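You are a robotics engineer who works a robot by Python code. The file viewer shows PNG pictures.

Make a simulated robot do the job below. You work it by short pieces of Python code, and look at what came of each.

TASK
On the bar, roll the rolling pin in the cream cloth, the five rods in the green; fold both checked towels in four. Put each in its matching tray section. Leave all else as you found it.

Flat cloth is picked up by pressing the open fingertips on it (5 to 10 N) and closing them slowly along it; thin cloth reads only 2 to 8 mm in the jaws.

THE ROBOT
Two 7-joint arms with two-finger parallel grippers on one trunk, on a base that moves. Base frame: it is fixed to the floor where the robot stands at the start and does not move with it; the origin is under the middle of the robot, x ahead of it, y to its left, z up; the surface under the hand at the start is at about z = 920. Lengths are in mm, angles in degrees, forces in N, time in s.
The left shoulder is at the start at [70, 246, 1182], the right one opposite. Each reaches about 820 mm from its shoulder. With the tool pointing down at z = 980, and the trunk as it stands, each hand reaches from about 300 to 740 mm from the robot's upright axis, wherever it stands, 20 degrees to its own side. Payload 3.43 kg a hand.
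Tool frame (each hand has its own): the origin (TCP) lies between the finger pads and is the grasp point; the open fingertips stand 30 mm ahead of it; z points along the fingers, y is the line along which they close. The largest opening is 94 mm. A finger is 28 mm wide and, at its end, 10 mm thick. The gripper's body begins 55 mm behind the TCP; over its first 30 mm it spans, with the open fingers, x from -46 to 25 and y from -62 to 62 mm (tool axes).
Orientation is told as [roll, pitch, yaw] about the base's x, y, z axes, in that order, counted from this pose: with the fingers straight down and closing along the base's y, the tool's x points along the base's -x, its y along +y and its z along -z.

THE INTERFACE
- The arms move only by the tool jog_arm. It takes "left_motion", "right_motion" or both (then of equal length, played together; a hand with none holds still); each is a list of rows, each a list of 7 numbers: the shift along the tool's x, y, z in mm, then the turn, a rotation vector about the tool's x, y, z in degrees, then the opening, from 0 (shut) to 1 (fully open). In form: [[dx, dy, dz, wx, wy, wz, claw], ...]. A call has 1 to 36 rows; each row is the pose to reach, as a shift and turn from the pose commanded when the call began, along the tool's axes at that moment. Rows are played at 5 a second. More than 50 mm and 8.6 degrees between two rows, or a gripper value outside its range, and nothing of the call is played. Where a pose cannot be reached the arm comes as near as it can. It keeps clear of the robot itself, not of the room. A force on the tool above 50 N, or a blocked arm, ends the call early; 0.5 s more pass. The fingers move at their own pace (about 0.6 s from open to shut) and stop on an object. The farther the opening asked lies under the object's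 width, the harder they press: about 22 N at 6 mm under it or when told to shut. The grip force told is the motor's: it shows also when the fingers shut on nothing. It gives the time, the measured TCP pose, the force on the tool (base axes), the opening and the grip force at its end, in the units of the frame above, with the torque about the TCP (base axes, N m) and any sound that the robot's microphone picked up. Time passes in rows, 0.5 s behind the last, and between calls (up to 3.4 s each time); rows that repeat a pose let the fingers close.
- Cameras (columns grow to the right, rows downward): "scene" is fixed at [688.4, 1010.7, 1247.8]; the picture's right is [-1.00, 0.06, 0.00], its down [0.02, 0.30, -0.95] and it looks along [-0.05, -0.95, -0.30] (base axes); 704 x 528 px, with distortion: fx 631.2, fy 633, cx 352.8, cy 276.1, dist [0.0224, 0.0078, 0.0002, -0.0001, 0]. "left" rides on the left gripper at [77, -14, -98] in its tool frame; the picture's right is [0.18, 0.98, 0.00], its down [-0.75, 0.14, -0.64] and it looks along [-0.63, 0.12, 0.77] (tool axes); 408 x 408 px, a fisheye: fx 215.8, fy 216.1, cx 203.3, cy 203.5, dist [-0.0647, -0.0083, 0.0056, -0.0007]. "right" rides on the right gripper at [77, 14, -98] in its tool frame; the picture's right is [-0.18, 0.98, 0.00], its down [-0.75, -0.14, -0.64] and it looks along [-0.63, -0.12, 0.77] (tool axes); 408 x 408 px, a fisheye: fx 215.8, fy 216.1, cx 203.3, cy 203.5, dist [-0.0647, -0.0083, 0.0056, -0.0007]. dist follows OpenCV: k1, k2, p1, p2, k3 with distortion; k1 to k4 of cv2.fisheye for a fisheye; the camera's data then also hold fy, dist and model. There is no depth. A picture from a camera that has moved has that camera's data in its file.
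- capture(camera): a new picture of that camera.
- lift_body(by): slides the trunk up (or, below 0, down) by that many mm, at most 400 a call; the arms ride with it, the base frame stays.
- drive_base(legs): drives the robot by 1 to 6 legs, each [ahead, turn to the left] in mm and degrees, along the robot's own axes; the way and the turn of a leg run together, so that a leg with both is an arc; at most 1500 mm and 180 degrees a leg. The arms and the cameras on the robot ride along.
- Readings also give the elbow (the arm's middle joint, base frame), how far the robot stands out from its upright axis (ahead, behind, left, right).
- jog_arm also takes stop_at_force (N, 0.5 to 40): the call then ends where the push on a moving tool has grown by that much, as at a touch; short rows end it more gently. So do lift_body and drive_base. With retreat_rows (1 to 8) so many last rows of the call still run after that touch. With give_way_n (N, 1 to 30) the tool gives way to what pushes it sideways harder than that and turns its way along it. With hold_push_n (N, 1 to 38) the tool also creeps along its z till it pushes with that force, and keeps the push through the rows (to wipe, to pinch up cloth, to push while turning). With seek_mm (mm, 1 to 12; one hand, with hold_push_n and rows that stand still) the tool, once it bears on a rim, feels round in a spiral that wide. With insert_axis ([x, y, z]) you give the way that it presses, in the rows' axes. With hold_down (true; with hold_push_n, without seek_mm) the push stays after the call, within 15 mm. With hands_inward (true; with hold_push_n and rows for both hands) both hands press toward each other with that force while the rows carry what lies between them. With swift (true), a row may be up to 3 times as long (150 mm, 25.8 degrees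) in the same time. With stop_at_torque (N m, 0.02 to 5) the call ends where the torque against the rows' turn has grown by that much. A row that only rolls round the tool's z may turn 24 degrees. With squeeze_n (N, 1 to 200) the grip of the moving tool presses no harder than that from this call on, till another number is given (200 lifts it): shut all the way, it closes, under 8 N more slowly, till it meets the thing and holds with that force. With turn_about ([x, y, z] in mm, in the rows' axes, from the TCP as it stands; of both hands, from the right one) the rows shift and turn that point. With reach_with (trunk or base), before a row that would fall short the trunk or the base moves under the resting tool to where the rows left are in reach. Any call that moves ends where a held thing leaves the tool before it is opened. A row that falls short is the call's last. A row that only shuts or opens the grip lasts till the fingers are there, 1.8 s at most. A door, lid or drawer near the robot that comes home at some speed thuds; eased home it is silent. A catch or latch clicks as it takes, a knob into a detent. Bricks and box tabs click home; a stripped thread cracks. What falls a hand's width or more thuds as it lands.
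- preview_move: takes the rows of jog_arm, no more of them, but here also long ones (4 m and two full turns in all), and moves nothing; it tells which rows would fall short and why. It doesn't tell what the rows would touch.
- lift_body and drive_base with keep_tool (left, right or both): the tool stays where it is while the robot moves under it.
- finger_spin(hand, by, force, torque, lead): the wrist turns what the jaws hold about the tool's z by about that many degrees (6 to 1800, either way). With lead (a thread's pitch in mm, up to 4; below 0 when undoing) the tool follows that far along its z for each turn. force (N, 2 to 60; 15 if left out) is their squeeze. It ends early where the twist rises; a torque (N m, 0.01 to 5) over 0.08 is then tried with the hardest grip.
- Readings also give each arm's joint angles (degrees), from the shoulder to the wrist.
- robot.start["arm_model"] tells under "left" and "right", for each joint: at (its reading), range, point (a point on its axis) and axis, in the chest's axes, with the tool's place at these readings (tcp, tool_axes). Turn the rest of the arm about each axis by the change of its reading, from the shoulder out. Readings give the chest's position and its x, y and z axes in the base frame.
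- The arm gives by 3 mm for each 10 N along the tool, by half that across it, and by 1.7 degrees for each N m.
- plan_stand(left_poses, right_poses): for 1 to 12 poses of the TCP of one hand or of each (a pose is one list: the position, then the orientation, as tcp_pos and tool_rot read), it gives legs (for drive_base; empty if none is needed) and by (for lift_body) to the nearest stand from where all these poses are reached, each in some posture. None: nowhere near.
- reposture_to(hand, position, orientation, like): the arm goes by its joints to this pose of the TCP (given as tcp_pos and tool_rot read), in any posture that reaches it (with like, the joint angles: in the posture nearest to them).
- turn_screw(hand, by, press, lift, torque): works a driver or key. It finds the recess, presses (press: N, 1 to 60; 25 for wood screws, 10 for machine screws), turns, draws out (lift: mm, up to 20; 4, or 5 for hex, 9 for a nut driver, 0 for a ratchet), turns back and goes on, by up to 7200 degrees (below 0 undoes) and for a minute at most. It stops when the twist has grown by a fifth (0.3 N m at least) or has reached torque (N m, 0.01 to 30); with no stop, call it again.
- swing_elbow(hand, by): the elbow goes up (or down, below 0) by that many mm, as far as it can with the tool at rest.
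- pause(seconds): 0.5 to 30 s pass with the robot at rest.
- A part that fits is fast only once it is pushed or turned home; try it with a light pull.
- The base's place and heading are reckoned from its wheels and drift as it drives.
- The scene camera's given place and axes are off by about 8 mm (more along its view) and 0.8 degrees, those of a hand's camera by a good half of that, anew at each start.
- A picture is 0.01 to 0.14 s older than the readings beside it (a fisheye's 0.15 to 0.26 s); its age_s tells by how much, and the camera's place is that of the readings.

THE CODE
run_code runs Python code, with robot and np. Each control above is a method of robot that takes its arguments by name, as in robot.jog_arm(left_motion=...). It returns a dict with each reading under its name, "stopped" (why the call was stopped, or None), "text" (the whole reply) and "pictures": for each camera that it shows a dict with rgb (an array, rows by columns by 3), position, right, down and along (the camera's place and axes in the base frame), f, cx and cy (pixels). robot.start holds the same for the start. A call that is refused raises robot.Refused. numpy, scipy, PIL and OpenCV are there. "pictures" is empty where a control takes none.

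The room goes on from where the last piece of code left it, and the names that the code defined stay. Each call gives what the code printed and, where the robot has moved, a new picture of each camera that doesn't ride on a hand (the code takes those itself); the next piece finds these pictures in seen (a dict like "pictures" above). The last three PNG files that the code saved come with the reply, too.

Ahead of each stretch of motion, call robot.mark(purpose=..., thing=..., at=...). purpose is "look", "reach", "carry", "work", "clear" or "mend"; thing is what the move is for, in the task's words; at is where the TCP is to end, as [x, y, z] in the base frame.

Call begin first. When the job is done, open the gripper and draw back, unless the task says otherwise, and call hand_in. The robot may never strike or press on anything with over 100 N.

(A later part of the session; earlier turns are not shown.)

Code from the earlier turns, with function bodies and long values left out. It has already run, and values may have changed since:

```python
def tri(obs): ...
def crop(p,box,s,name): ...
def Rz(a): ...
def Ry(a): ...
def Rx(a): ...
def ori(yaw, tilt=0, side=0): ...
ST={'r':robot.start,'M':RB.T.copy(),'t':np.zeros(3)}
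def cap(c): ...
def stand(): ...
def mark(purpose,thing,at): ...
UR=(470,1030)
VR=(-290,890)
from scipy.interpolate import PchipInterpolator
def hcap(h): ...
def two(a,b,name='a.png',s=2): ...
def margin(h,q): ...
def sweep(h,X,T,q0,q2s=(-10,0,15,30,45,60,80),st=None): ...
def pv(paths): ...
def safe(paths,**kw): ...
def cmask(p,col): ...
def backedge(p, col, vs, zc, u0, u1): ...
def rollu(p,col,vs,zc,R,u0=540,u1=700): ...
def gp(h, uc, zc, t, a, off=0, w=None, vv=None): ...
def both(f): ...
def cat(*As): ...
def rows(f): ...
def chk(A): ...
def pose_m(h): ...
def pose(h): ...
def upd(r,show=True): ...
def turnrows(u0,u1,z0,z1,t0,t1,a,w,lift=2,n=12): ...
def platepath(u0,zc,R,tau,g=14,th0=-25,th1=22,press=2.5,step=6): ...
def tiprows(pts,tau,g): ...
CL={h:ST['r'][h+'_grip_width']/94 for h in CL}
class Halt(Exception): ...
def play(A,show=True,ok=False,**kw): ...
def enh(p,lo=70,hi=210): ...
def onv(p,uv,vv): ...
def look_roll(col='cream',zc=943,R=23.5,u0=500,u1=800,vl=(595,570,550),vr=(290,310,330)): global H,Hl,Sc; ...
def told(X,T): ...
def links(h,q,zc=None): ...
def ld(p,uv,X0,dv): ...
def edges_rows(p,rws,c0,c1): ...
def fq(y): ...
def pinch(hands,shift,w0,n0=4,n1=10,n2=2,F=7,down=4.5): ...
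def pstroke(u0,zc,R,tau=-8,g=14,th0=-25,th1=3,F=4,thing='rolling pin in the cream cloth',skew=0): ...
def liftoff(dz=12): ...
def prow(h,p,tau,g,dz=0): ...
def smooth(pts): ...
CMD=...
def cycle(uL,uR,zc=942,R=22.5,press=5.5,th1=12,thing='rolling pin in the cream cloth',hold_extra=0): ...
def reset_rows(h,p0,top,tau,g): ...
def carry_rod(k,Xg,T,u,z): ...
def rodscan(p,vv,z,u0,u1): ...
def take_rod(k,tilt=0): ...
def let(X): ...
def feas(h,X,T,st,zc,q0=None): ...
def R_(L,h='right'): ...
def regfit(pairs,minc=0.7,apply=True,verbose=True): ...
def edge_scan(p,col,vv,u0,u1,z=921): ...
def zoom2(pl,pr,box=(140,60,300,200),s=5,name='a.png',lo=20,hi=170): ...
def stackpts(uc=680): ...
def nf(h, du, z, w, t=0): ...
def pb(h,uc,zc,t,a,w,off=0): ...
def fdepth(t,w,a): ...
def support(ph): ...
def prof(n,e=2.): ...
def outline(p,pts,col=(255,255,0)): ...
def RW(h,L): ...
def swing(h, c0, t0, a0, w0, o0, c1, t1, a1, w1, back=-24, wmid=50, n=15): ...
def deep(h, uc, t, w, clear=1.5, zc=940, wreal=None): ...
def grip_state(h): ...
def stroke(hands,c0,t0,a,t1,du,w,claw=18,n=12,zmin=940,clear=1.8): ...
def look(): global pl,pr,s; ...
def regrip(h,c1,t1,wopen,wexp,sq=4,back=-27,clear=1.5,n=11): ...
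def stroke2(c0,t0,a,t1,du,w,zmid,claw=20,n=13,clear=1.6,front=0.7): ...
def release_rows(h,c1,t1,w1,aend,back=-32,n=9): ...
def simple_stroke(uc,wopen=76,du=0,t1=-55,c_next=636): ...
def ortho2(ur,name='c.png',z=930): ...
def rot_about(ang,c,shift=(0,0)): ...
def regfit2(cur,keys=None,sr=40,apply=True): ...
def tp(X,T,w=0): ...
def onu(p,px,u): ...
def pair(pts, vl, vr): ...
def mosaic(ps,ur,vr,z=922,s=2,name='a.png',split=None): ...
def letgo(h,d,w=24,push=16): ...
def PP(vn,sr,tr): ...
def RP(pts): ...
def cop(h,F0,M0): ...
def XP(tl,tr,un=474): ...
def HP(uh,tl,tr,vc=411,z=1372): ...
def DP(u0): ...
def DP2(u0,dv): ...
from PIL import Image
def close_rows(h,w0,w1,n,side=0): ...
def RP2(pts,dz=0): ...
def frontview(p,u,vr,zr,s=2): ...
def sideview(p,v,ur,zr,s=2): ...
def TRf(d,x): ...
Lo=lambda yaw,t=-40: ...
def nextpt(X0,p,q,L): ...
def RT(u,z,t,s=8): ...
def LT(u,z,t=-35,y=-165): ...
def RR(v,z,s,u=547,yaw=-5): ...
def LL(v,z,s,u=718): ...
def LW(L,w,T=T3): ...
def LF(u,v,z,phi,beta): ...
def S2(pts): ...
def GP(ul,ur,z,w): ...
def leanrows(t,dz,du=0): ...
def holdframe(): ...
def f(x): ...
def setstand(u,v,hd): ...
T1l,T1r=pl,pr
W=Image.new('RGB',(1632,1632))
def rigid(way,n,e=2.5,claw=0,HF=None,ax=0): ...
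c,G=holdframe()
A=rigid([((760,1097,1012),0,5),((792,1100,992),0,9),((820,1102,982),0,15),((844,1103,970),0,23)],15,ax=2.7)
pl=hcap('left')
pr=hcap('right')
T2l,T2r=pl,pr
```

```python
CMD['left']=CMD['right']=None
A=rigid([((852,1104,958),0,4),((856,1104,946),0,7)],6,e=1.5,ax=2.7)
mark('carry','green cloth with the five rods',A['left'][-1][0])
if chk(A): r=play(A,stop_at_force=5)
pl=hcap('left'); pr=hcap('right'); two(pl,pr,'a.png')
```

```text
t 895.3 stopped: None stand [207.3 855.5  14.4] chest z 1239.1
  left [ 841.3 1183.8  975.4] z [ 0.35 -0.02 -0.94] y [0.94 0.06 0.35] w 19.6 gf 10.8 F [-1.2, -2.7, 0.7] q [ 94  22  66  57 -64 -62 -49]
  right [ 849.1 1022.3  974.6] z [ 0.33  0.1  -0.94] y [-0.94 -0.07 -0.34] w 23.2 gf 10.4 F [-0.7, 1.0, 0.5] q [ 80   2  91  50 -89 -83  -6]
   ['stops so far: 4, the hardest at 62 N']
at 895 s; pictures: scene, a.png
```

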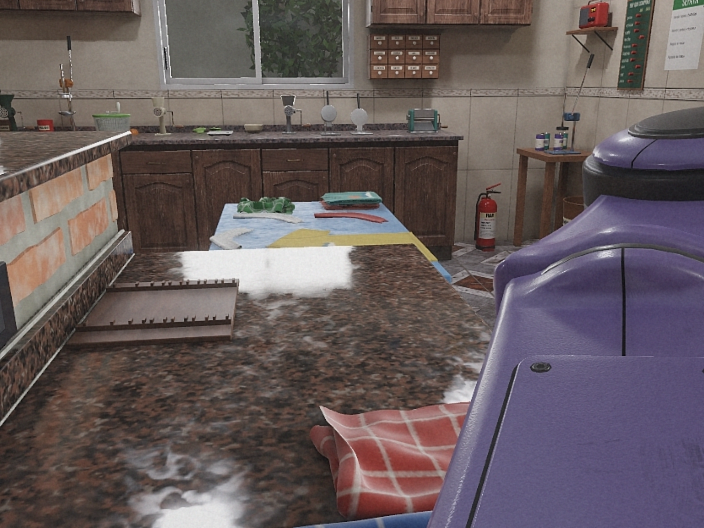

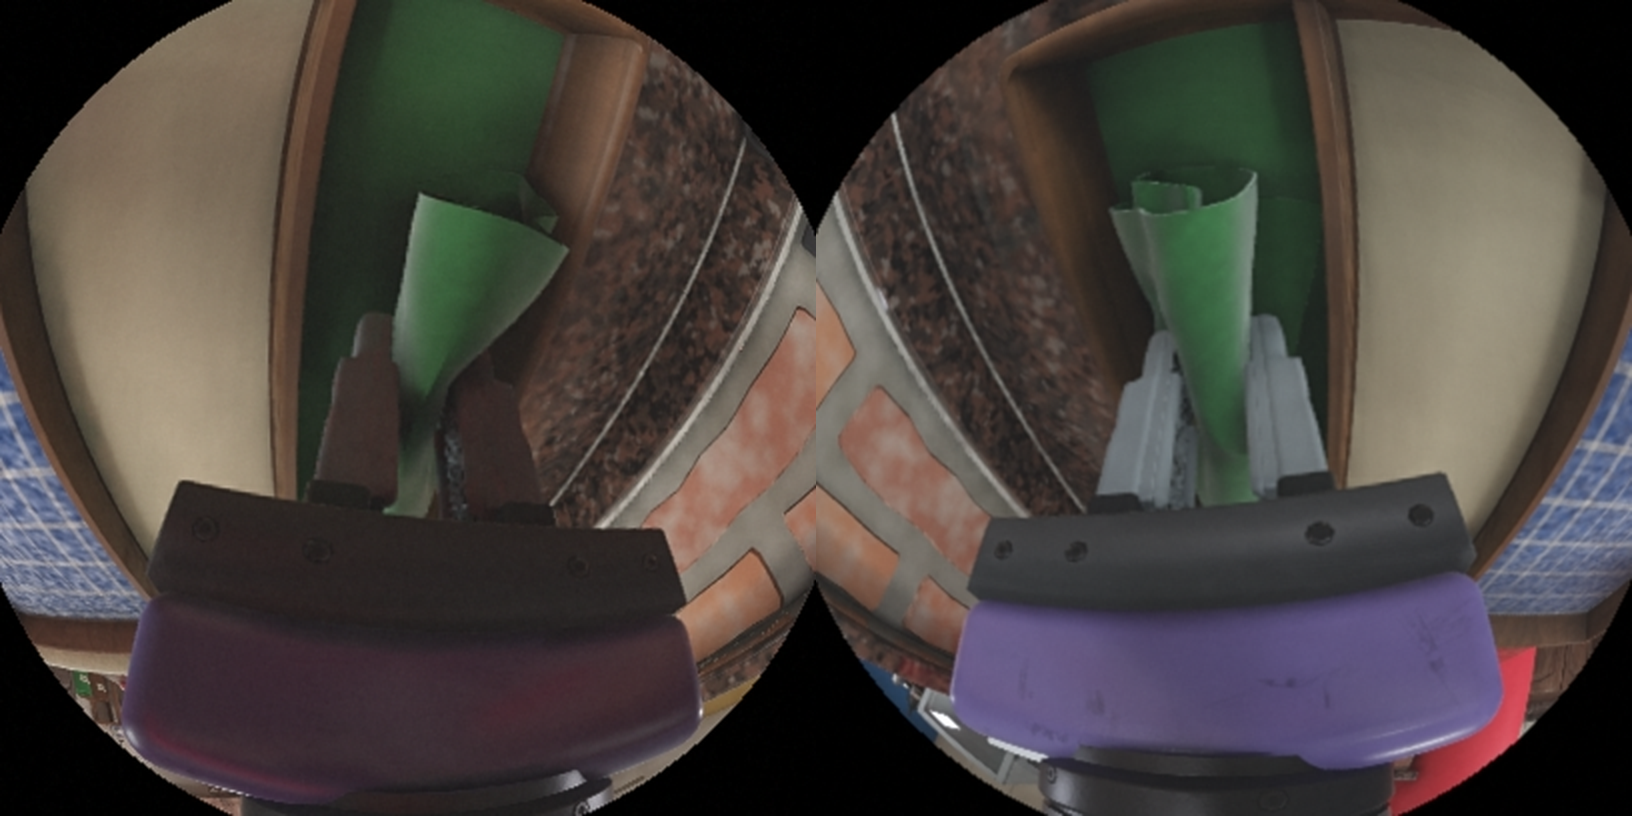

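```python
CMD['left']=CMD['right']=None
P={}
for h in('left','right'):
    X,T=pose(h); CL[h]=ST['r'][h+'_grip_width']/94-0.02; e=np.array([0.94,0.05,0.35])
    P[h]=[(X-3*e,T,45),(X-5*e-T[:,2]*22,T,50),(X-8*e-T[:,2]*48+[0,0,8],T,62),(X+[-40,0,105],T,66)]
mark('clear','green cloth with the five rods',P['left'][-1][0])
r=safe(P,v=[3,10,18,30],ease=1)
pl=hcap('left'); pr=hcap('right'); two(pl,pr,'a.png'); mosaic([pl,pr],(690,930),(870,1340),z=945,s=2.6,name='b.png')
```

```text
t 897.3 stopped: None stand [207.3 855.5  14.4] chest z 1239.2
  left [ 802.  1183.8 1079.6] z [ 0.34 -0.01 -0.94] y [0.94 0.06 0.34] w 66.2 gf 0.1 F [-1.1, -1.3, -0.7] q [107  32  67  75 -60 -73 -39]
  right [ 809.4 1022.  1079.4] z [ 0.34  0.1  -0.94] y [-0.94 -0.07 -0.34] w 66.2 gf 0.0 F [-0.1, -1.0, -0.9] q [ 89   8  95  67 -80 -99   9]
   ['stops so far: 4, the hardest at 62 N']
at 897 s; pictures: scene, a.png, b.png
```

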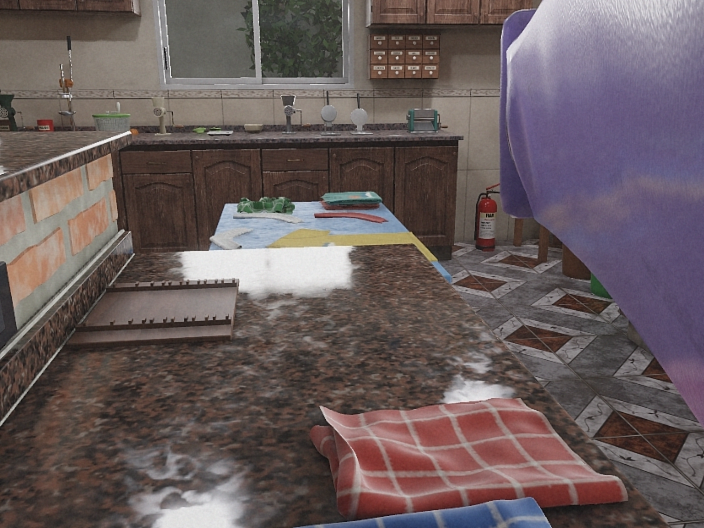

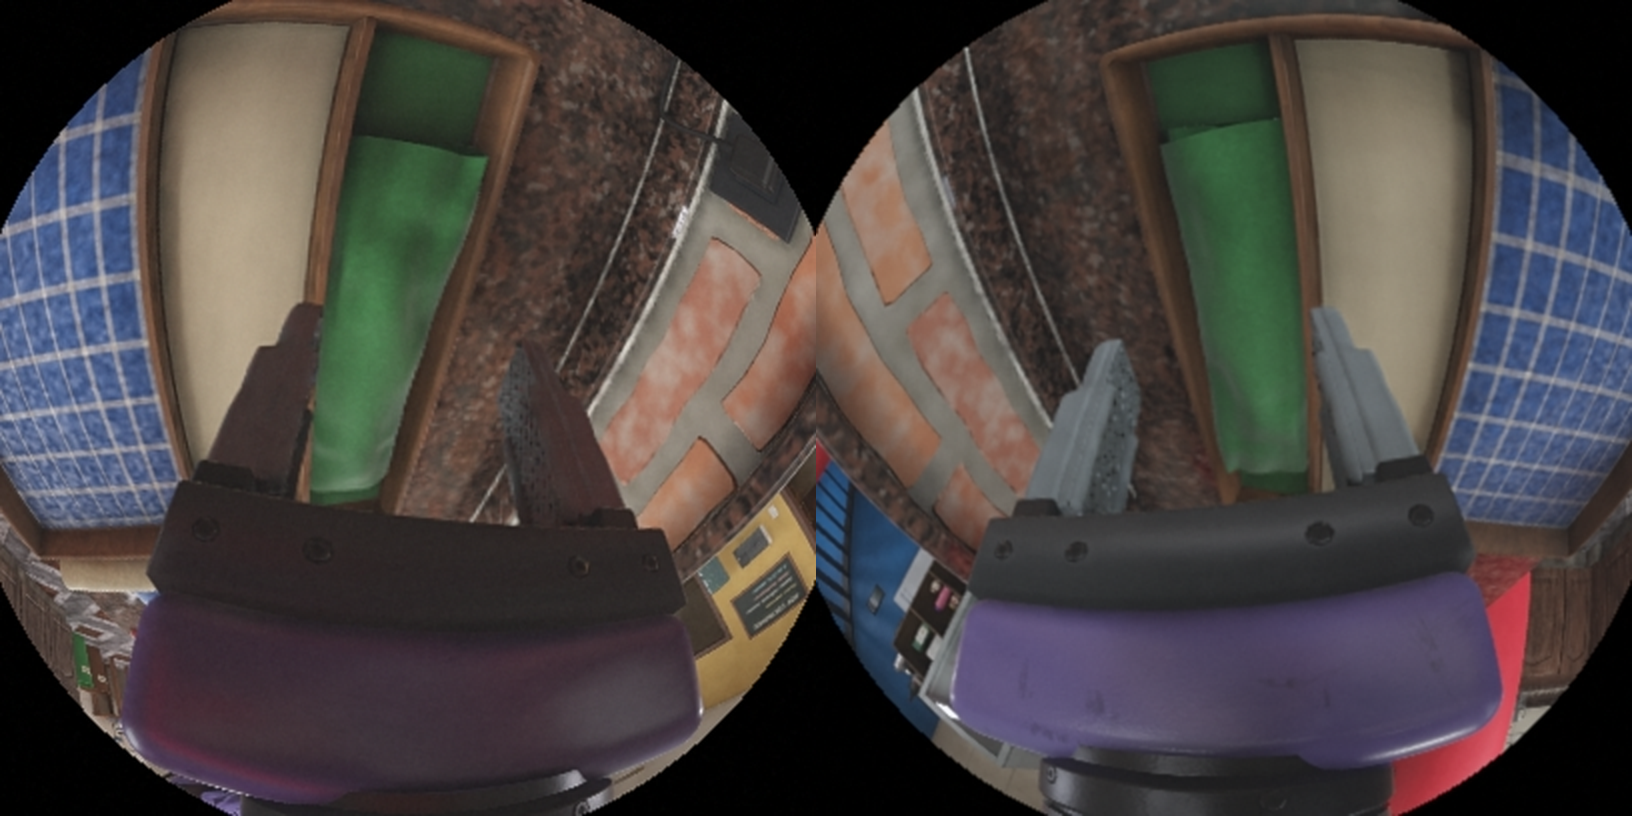

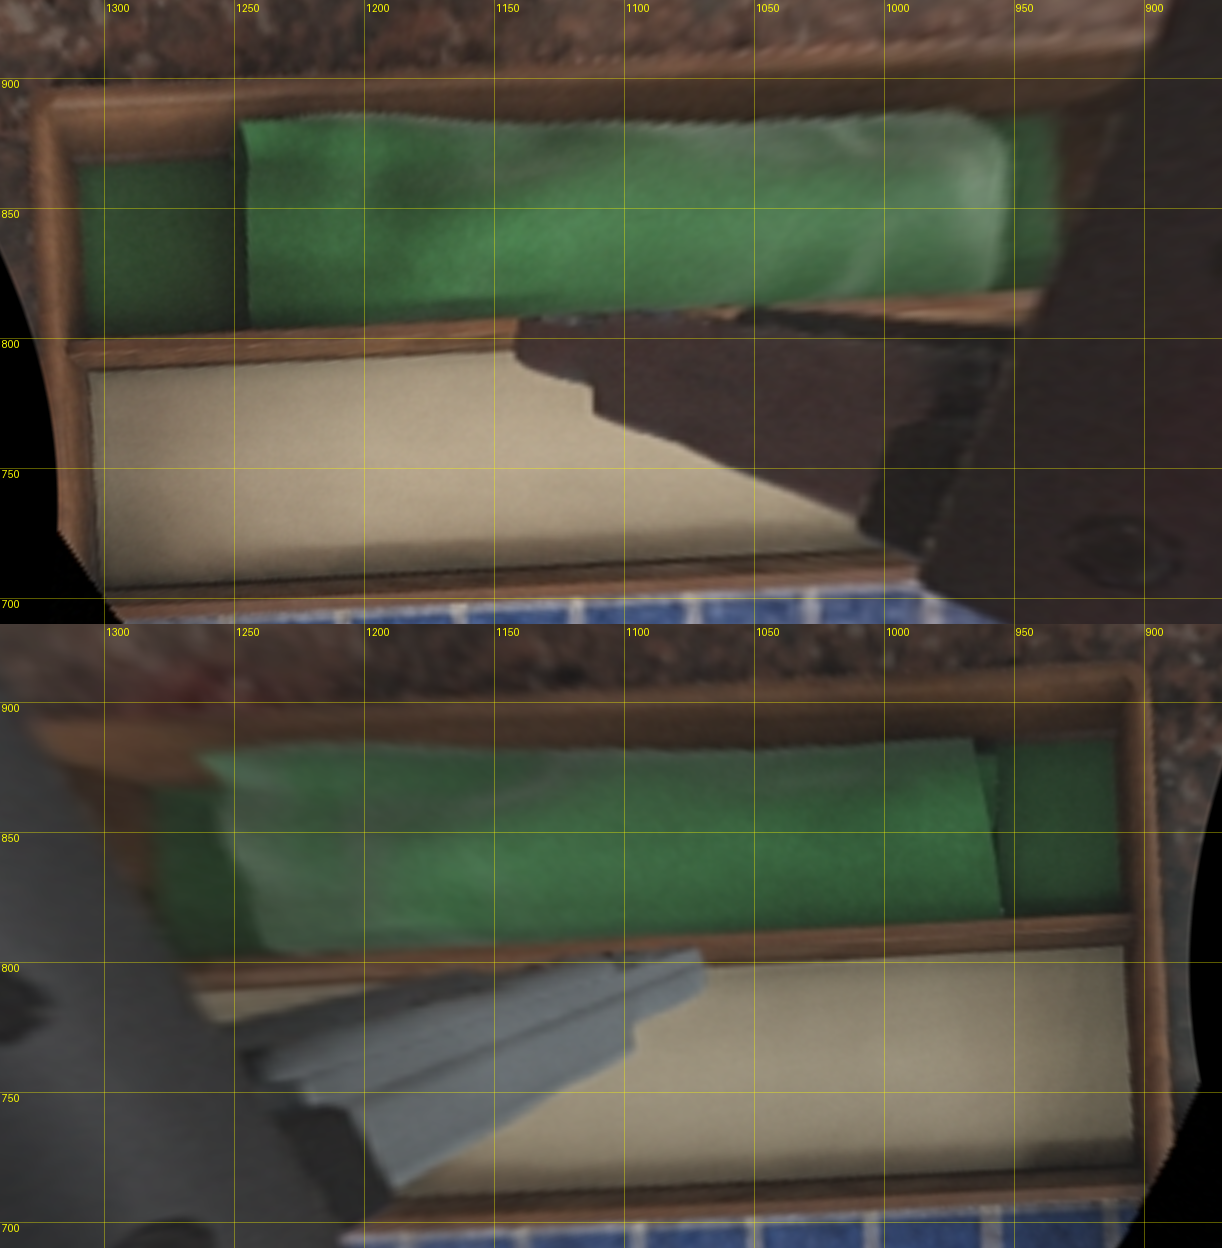

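```python
T3l,T3r=pl,pr
s1=stand()
mark('reach','blue checked towel',(846,622,1080))
r=robot.drive_base(legs=[[0,-50]]); upd(r)
CMD['left']=CMD['right']=None
s2=stand(); print(s1,s2)
if not r['stopped']: rot_about(-(s2[2]-s1[2])*0.04,s2)
pl=hcap('left'); pr=hcap('right'); two(pl,pr,'a.png'); mosaic([pl,pr],(440,1000),(330,950),z=922,s=1.6,name='b.png')
```

```text
t 900.4 stopped: None stand [205.2 853.8 -37.5] chest z 1239.2
  left [ 832.   587.1 1079.1] z [ 0.2  -0.28 -0.94] y [ 0.63 -0.7   0.34] w 66.2 gf 0.3 F [-1.2, -0.1, -1.1] q [107  32  66  75 -60 -73 -40]
  right [ 709.6  481.2 1079.2] z [ 0.29 -0.2  -0.94] y [-0.63  0.7  -0.34] w 66.2 gf 0.0 F [-0.5, -0.6, -0.5] q [ 89   8  95  67 -80 -99   8]
   ['stops so far: 4, the hardest at 62 N']
(np.float64(207.3404405781856), np.float64(855.5031207861612), np.float64(14.423766597178444)) (np.float64(205.24672624703868), np.float64(853.8130437762145), np.float64(-37.476233402821556))
at 900 s; pictures: scene, a.png, b.png
```

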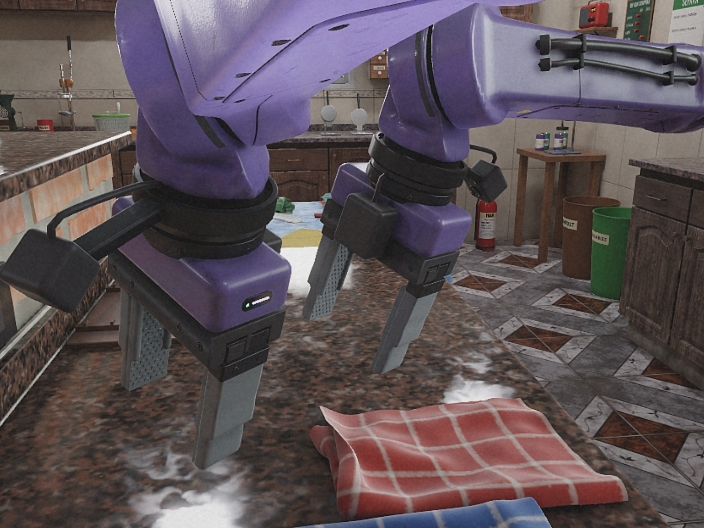

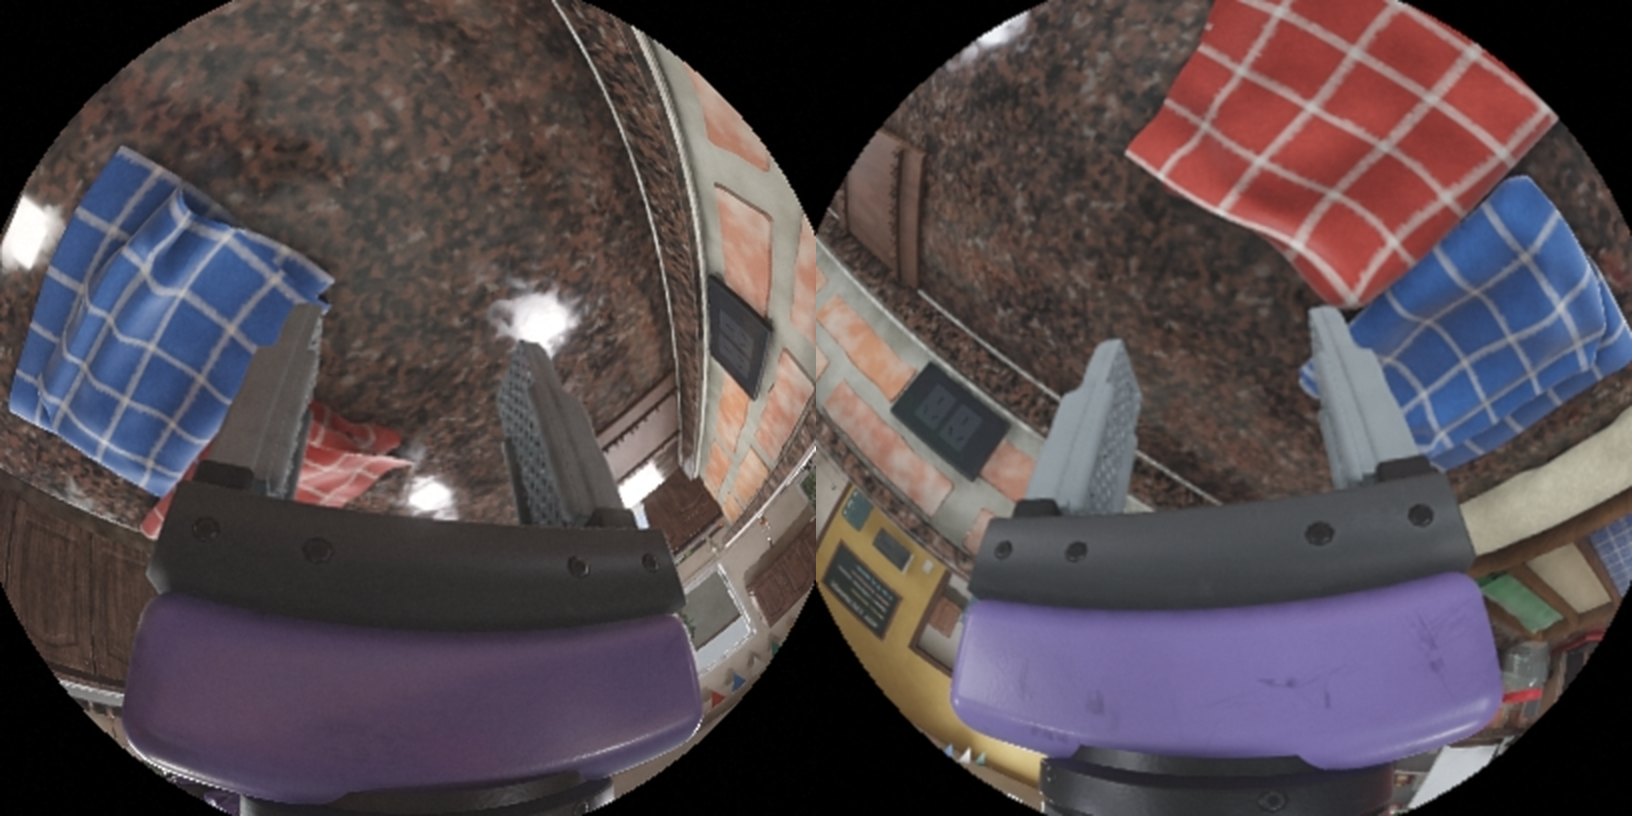

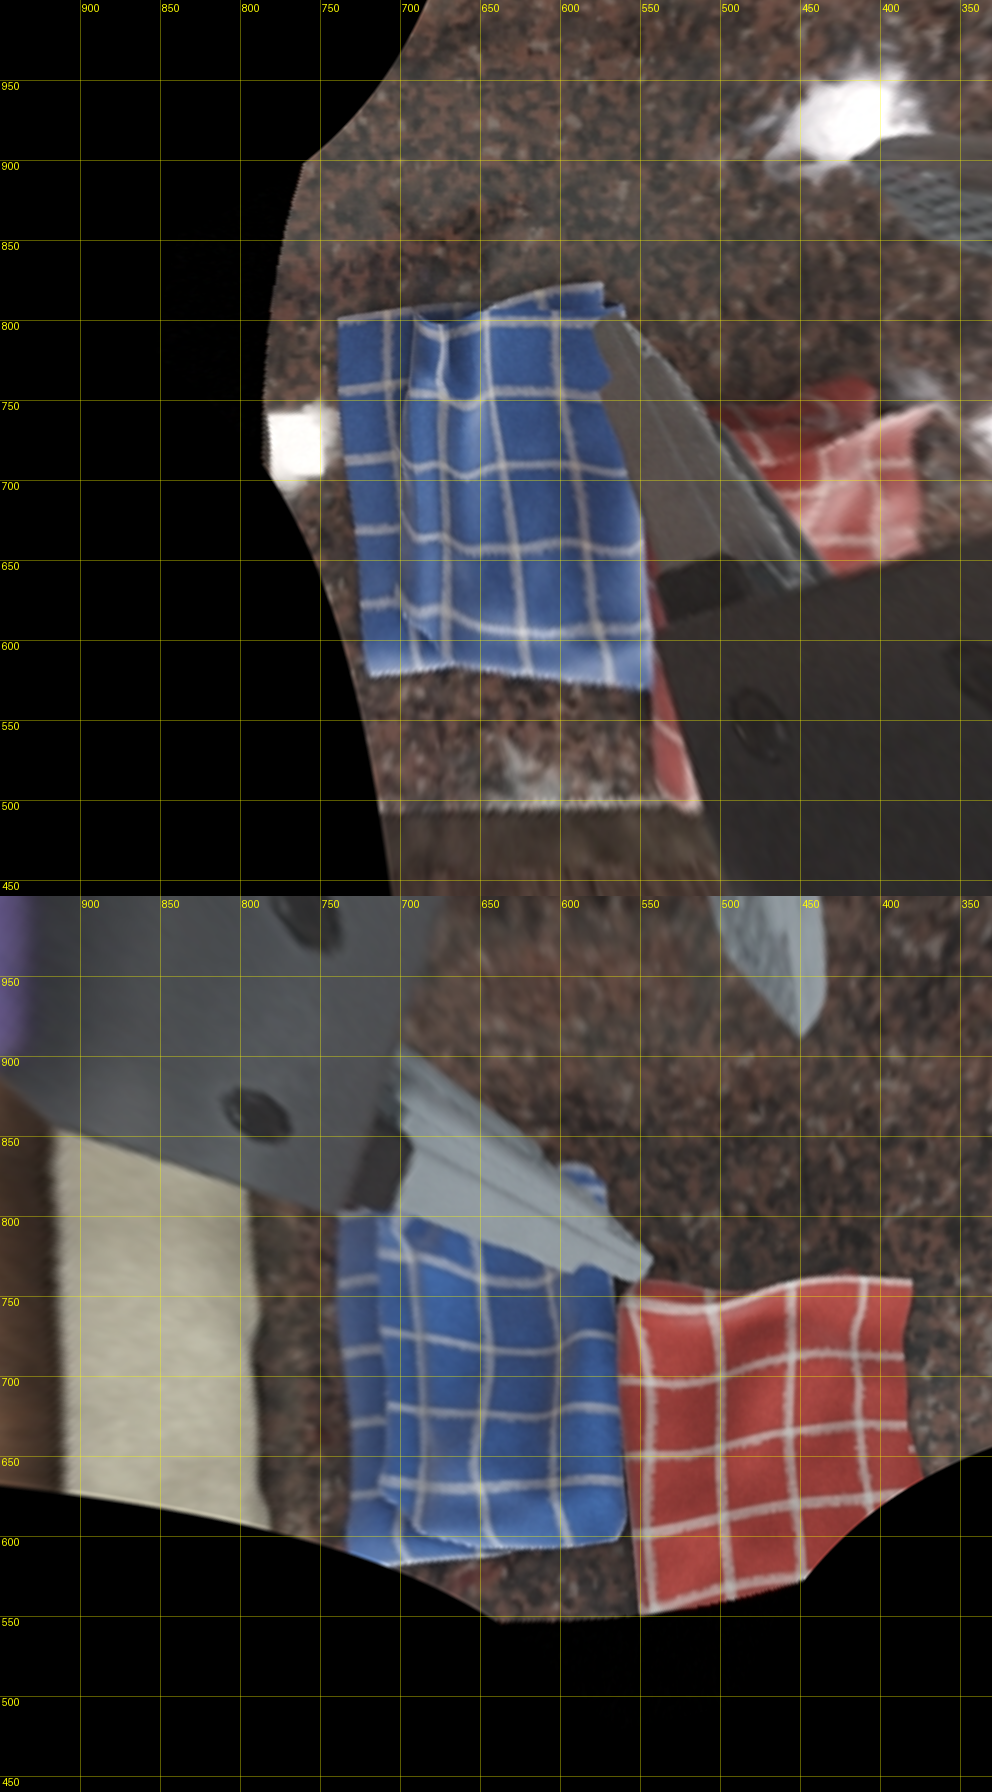

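```python
print(UR,VR)
dT3=None
nd=regfit2([pl,pr],['L0','L2','L3','L5','L6','L7','R1','R2','R5','R7'],sr=45)
pl=hcap('left'); pr=hcap('right'); ps=cap('scene')
mosaic([pl,pr],(470,850),(350,780),z=932,s=2.4,name='b.png')
```

```text
(470, 1030) (-290, 890)
L0 left 5 [21.3 -7.8] [512. 676.]
L2 left 5 [20.3 -9.3] [516. 689.]
L3 left 8 [18.8  5. ] [856. 698.]
L3 right 26 [30.4  3.9] [724. 319.]
L5 left 3 [22.1 -7.3] [519. 669.]
L5 right 16 [32.9  4.7] [770. 349.]
L7 right 3 [30.   5.5] [747. 522.]
R1 left 12 [20.4 -8. ] [644. 691.]
R5 left 5 [18.6  9.1] [829. 702.]
R5 right 5 [31.8  3.9] [666. 333.]
R7 left 3 [18.8  8.6] [835. 698.]
R7 right 18 [30.8  6.8] [771. 335.]
corr [-41.43  20.86  -1.85] res med [1.03 1.29] 109
drift [19.59  5.37  1.58] [191.3 867.6 -37.3]
at 900 s; pictures: b.png
```

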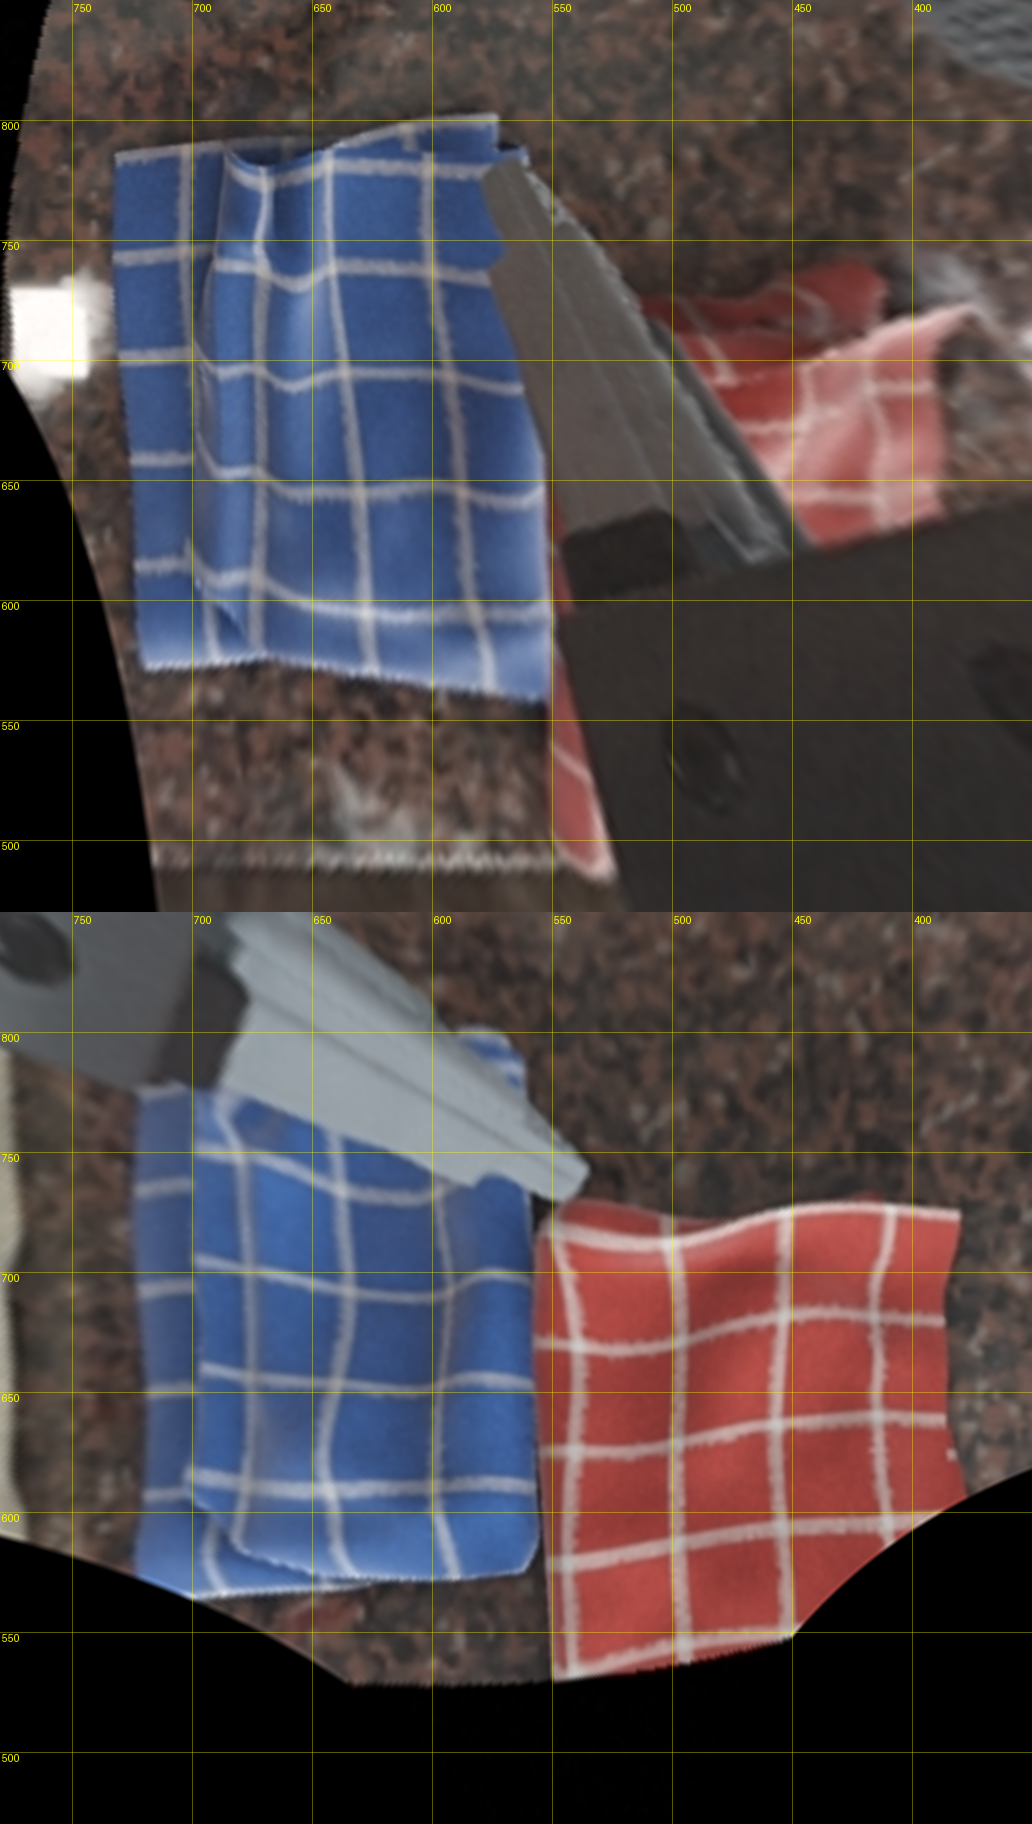

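```python
st=stand(); zc=ST['r']['chest position'][2]
def SP(c,yaw,lean=0,w=0,half=75,dv=5):
    # both hands on a spine with middle c; yaw 0: spine along u (left far); yaw 90: along v (left at +v); lean>0: hands lean to local +v
    R=Rz(yaw); c=np.array(c,float)
    Tl=R@Rx(-lean)@ori(180,dv); Tr=R@Rx(-lean)@ori(0,-dv)
    return tp(c+R@[half,0,0],Tl,w),tp(c+R@[-half,0,0],Tr,w)
q={'left':ST['r']['left_joint angles'],'right':ST['r']['right_joint angles']}
for c,yaw,lean in (((615,527,990),0,0),((615,527,924),0,0),((615,500,1000),0,0),((615,500,1130),0,10),((640,680,1130),30,20),((690,860,1130),60,30),((740,1026,1100),91,40),((720,1026,1045),91,35),((620,1026,1020),91,25),((535,1026,940),91,5)):
    a,b=SP(c,yaw,lean); o=[]
    for h,p in(('left',a),('right',b)):
        e,q[h]=feas(h,p[0],p[1],st,zc,q[h]); o+= [round(e,1),np.round(q[h]).astype(int)]
    print(c,yaw,lean,*o)
print(SP((740,1026,1100),91,40)[0][1][:,2])
```

```text
(615, 527, 990) 0 0 0.0 [ 94   7  75  53 -43 -99 -69] 0.0 [ 92  32  83 103 -64 -96  63]
(615, 527, 924) 0 0 0.0 [ 88   5  73  49 -48 -92 -74] 0.0 [ 85  31  81 101 -73 -89  60]
(615, 500, 1000) 0 0 0.0 [  93   -2   77   39  -41 -103  -72] 0.0 [ 92  35  84 101 -62 -97  59]
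(615, 500, 1130) 0 10 0.0 [ 105    9   83   53  -36 -104  -67] 0.0 [ 111   30   83  101  -46 -112   68]
(640, 680, 1130) 30 20 0.0 [112  63  82 117 -55 -91 -32] 0.0 [ 110   11   88  102  -54 -112   59]
(690, 860, 1130) 60 30 11.6 [ 159  116   49  140  -59 -123  -12] 0.0 [ 106  -14   92   85  -72 -103   35]
(740, 1026, 1100) 91 40 46.6 [ 135  143   79  140  -72 -116  -23] 90.3 [  92  -19   90   80 -107  -62   -6]
(720, 1026, 1045) 91 35 53.1 [ 88 143  90 140 -78 -71 -36] 86.6 [  81  -19   90   81 -111  -67   -6]
(620, 1026, 1020) 91 25 112.1 [ 86 143  90 140 -58 -91 -32] 54.3 [ 80 -19  90  90 -98 -85   6]
(535, 1026, 940) 91 5 96.0 [ 21 143  93 140 -31 -31 -91] 45.4 [  61  -19   90   90  -89 -102   10]
[ 0.64 -0.08 -0.76]
at 900 s; pictures: none, as the robot has not moved
```

```python
for hd in (0,10,20):
  print('heading',hd)
  q={'left':[105,9,83,53,-36,-104,-67],'right':[111,30,83,101,-46,-112,68]}
  for c,yaw,lean in (((740,1026,1120),91,20),((700,1026,1040),91,20),((620,1026,1020),91,15),((545,1026,940),91,5),((470,1180,1120),91,-10),((560,1180,1050),91,-10),((650,1180,945),91,-8)):
    a,b=SP(c,yaw,lean); o=[]
    for h,p in(('left',a),('right',b)):
        e,q[h]=feas(h,p[0],p[1],(st[0],st[1],hd),zc,q[h]); o+= [round(e,1),np.round(q[h]).astype(int)]
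    print(c,yaw,lean,*o)
```

```text
heading 0
(740, 1026, 1120) 91 20 0.0 [115  60  75 109 -61 -90 -14] 0.0 [ 100    6   92   80  -67 -101   14]
(700, 1026, 1040) 91 20 0.0 [108  66  71 121 -75 -82 -10] 0.0 [ 94   9  87  92 -76 -95  21]
(620, 1026, 1020) 91 15 0.0 [109  75  69 134 -74 -87  -4] 0.0 [ 95  11  84 104 -72 -96  32]
(545, 1026, 940) 91 5 0.0 [101  78  61 139 -81 -83  -3] 0.0 [ 87  10  79 108 -75 -90  36]
(470, 1180, 1120) 91 -10 0.0 [  93  106  106  132  -11 -144   -1] 6.7 [111 -19  90  76 -29 -98  33]
(560, 1180, 1050) 91 -10 0.0 [  86   91   99  118  -35 -125  -16] 14.5 [  94  -19   90   64  -44 -102   24]
(650, 1180, 945) 91 -8 0.0 [  75   74   95   98  -54 -105  -32] 42.2 [ 79 -19  90  50 -64 -92   6]
heading 10
(740, 1026, 1120) 91 20 0.0 [113  42  75  98 -60 -84 -20] 0.0 [ 101   22   91   93  -66 -104   22]
(700, 1026, 1040) 91 20 0.0 [108  48  71 110 -73 -76 -15] 0.0 [ 94  24  87 103 -76 -98  29]
(620, 1026, 1020) 91 15 0.0 [109  56  68 125 -72 -80  -8] 0.0 [ 95  24  84 113 -73 -99  40]
(545, 1026, 940) 91 5 0.0 [103  59  61 131 -77 -78  -6] 0.0 [ 86  22  79 117 -77 -93  44]
(470, 1180, 1120) 91 -10 0.0 [ 124   86   73  125  -16 -139   -3] 0.0 [ 101   -9   96   84  -36 -107   48]
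(560, 1180, 1050) 91 -10 0.0 [ 108   71   73  110  -36 -117  -21] 0.0 [  92   -7   92   72  -45 -106   33]
(650, 1180, 945) 91 -8 0.0 [ 92  55  74  88 -50 -98 -38] 0.0 [ 81 -13  88  49 -57 -99  11]
heading 20
(740, 1026, 1120) 91 20 0.0 [111  25  76  86 -56 -81 -27] 0.0 [ 102   37   90  104  -64 -107   29]
(700, 1026, 1040) 91 20 0.0 [107  31  71  99 -69 -72 -21] 0.0 [  95   39   85  114  -76 -101   35]
(620, 1026, 1020) 91 15 0.0 [110  39  68 115 -69 -74 -14] 0.0 [  96   37   83  123  -72 -101   47]
(545, 1026, 940) 91 5 0.0 [104  42  61 121 -72 -72 -11] 0.0 [ 86  34  79 126 -79 -94  51]
(470, 1180, 1120) 91 -10 0.0 [ 132   66   60  117  -22 -120  -20] 0.0 [ 102    4   95   94  -37 -105   54]
(560, 1180, 1050) 91 -10 0.0 [ 115   50   63   99  -33 -106  -32] 0.0 [  92    8   92   86  -46 -104   40]
(650, 1180, 945) 91 -8 0.0 [ 98  34  65  74 -42 -93 -46] 0.0 [ 81   6  89  68 -59 -98  21]
at 900 s; pictures: none, as the robot has not moved
```

```python
CMD['left']=CMD['right']=None
a,b=SP((615,527,985),0,0,54)
mark('reach','red checked towel',a[0])
r=safe({'left':[a],'right':[b]},v=35,squeeze_n=200)
pl=hcap('left'); pr=hcap('right'); ps=cap('scene'); two(pl,pr,'a.png')
mosaic([pl,pr],(470,780),(350,660),z=932,s=3,name='b.png')
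```

```text
t 902.8 stopped: None stand [191.3 867.5 -37.3] chest z 1238.6
  left [ 692.7  527.4 1015.3] z [-0.09  0.   -1.  ] y [ 0. -1. -0.] w 54.2 gf 0.1 F [-0.1, -1.0, 0.2] q [ 95   6  72  52 -40 -97 -71]
  right [ 536.8  527.5 1014.8] z [ 0.09 -0.   -1.  ] y [0. 1. 0.] w 53.2 gf 0.1 F [0.0, -0.2, -0.1] q [ 87  32  88 103 -66 -99  64]
   ['stops so far: 4, the hardest at 62 N']
at 903 s; pictures: scene, a.png, b.png
```

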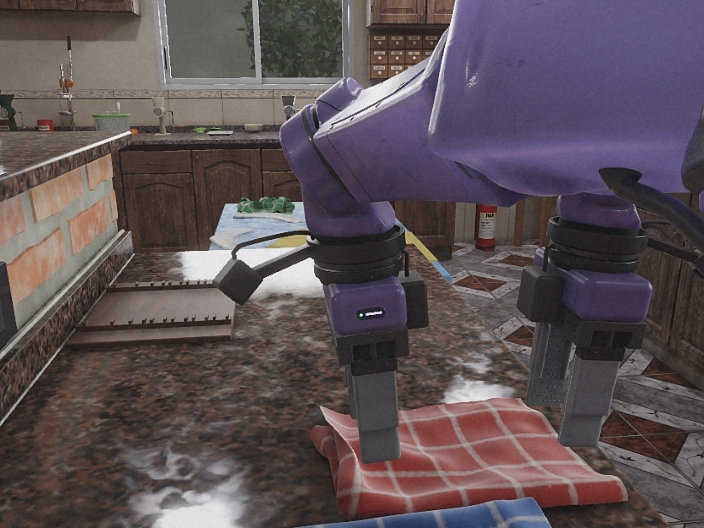

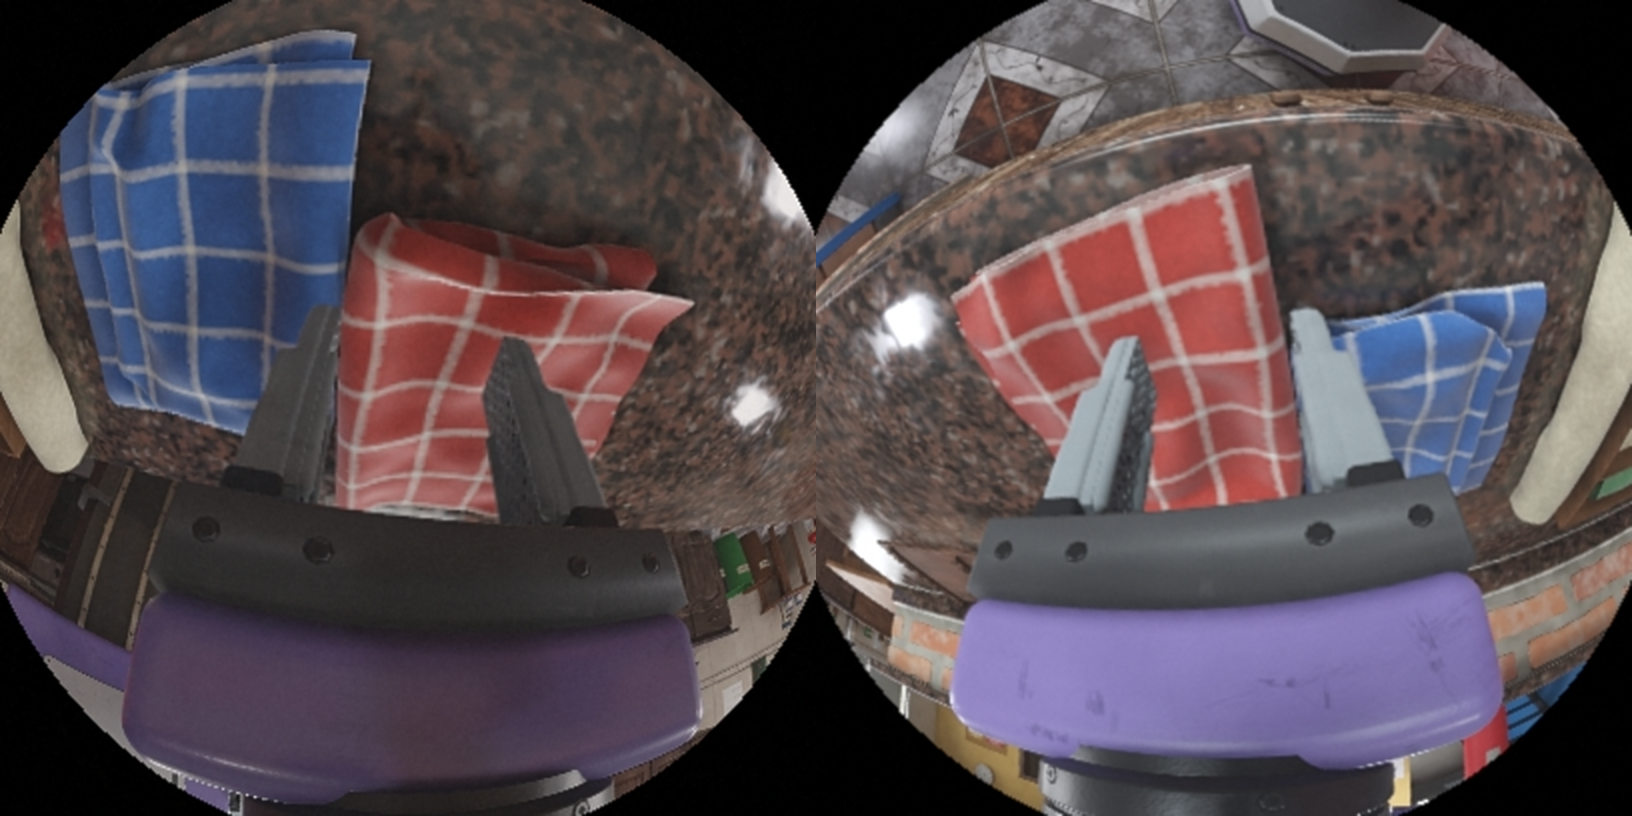

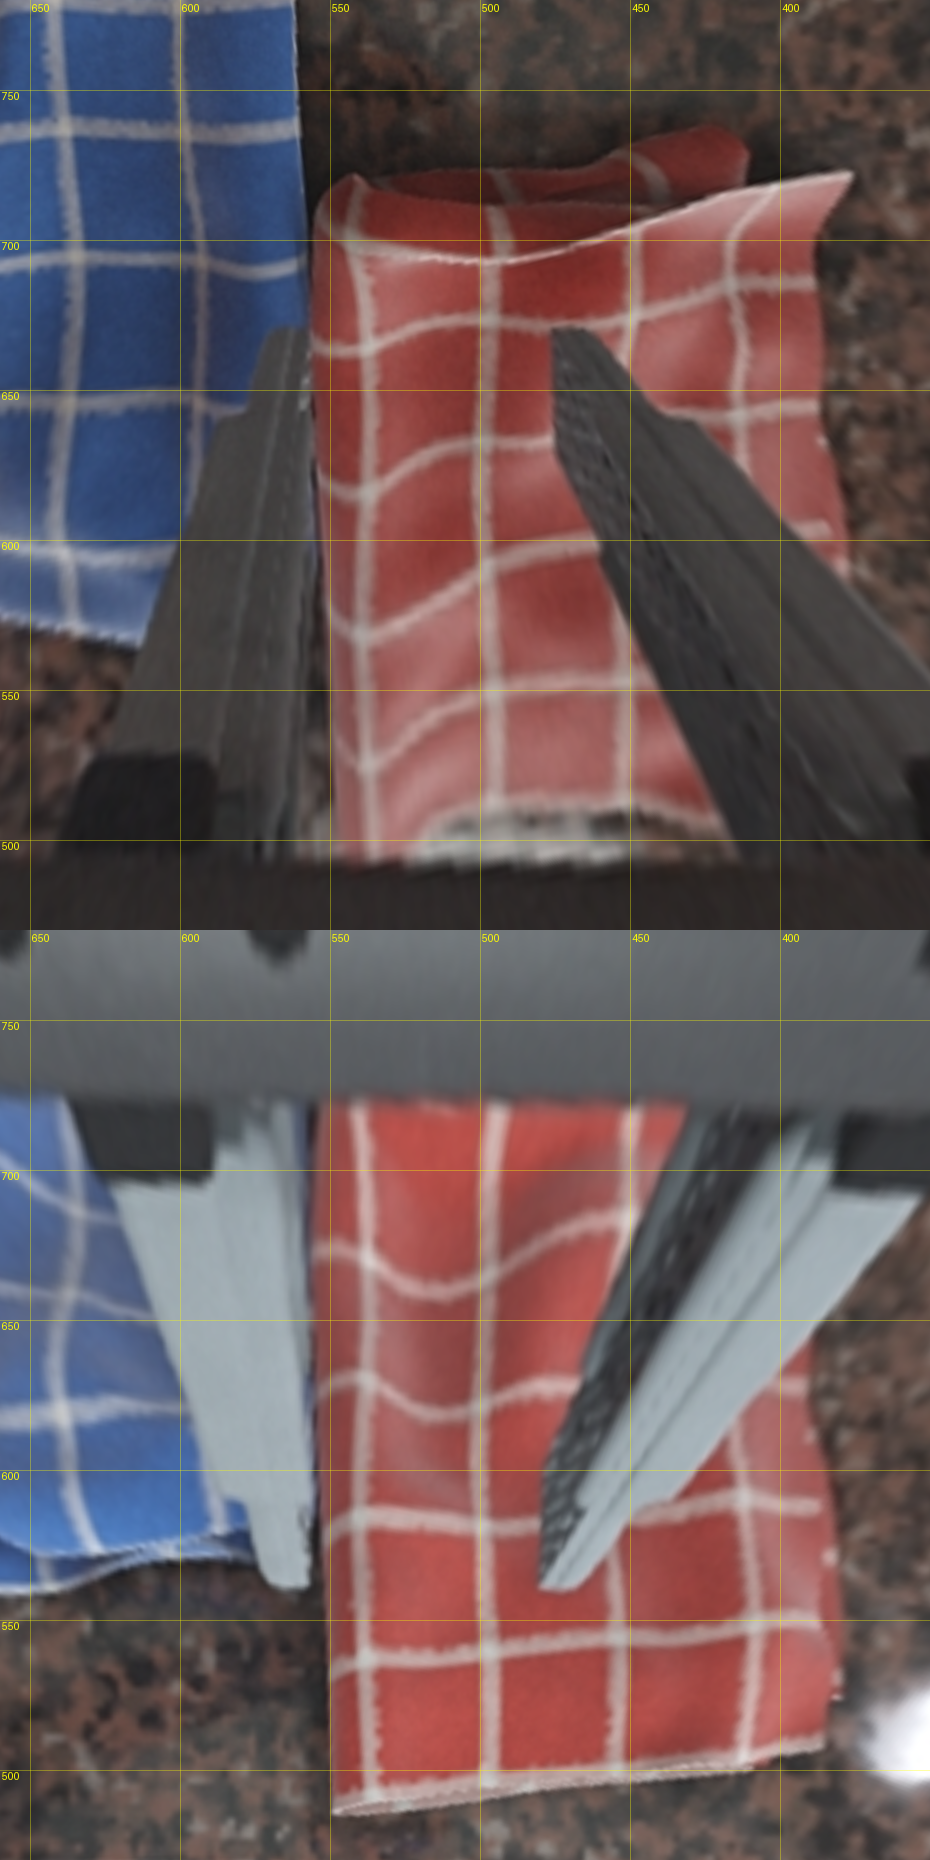

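```python
def SQ(fl,fr,z,w=46,lean=3,ul=689,ur=539):
    # fl,fr: v of the outer (+v) finger's inner face
    Tl=Rx(-lean)@ori(180,5); Tr=Rx(-lean)@ori(0,-5)
    return tp((ul,fl-w/2,z),Tl,w),tp((ur,fr-w/2,z),Tr,w)
W=[SQ(553.5,553,955),SQ(553,553,942),SQ(546,549,936.5),SQ(543,542,931),SQ(543,540,928)]
mark('reach','red checked towel',W[-1][0][0])
r=safe({'left':[a for a,b in W],'right':[b for a,b in W]},v=[16,8,4.5,4.5,3],ease=1)
pl=hcap('left'); pr=hcap('right'); ps=cap('scene'); two(pl,pr,'a.png'); crop(ps,(280,360,660,528),4,'b.png')
```

```text
t 905.3 stopped: None stand [191.3 867.5 -37.3] chest z 1240.5
  left [691.5 521.3 958.6] z [-0.08 -0.06 -0.99] y [ 0.   -1.    0.06] w 45.4 gf 0.6 F [-0.2, -0.5, 2.3] q [ 89   6  72  51 -48 -87 -75]
  right [536.8 518.4 958.2] z [ 0.08 -0.05 -1.  ] y [-0.    1.   -0.05] w 46.2 gf 0.2 F [-0.3, 0.2, 0.0] q [ 82  31  84 100 -75 -95  62]
   ['stops so far: 4, the hardest at 62 N']
at 905 s; pictures: scene, a.png, b.png
```

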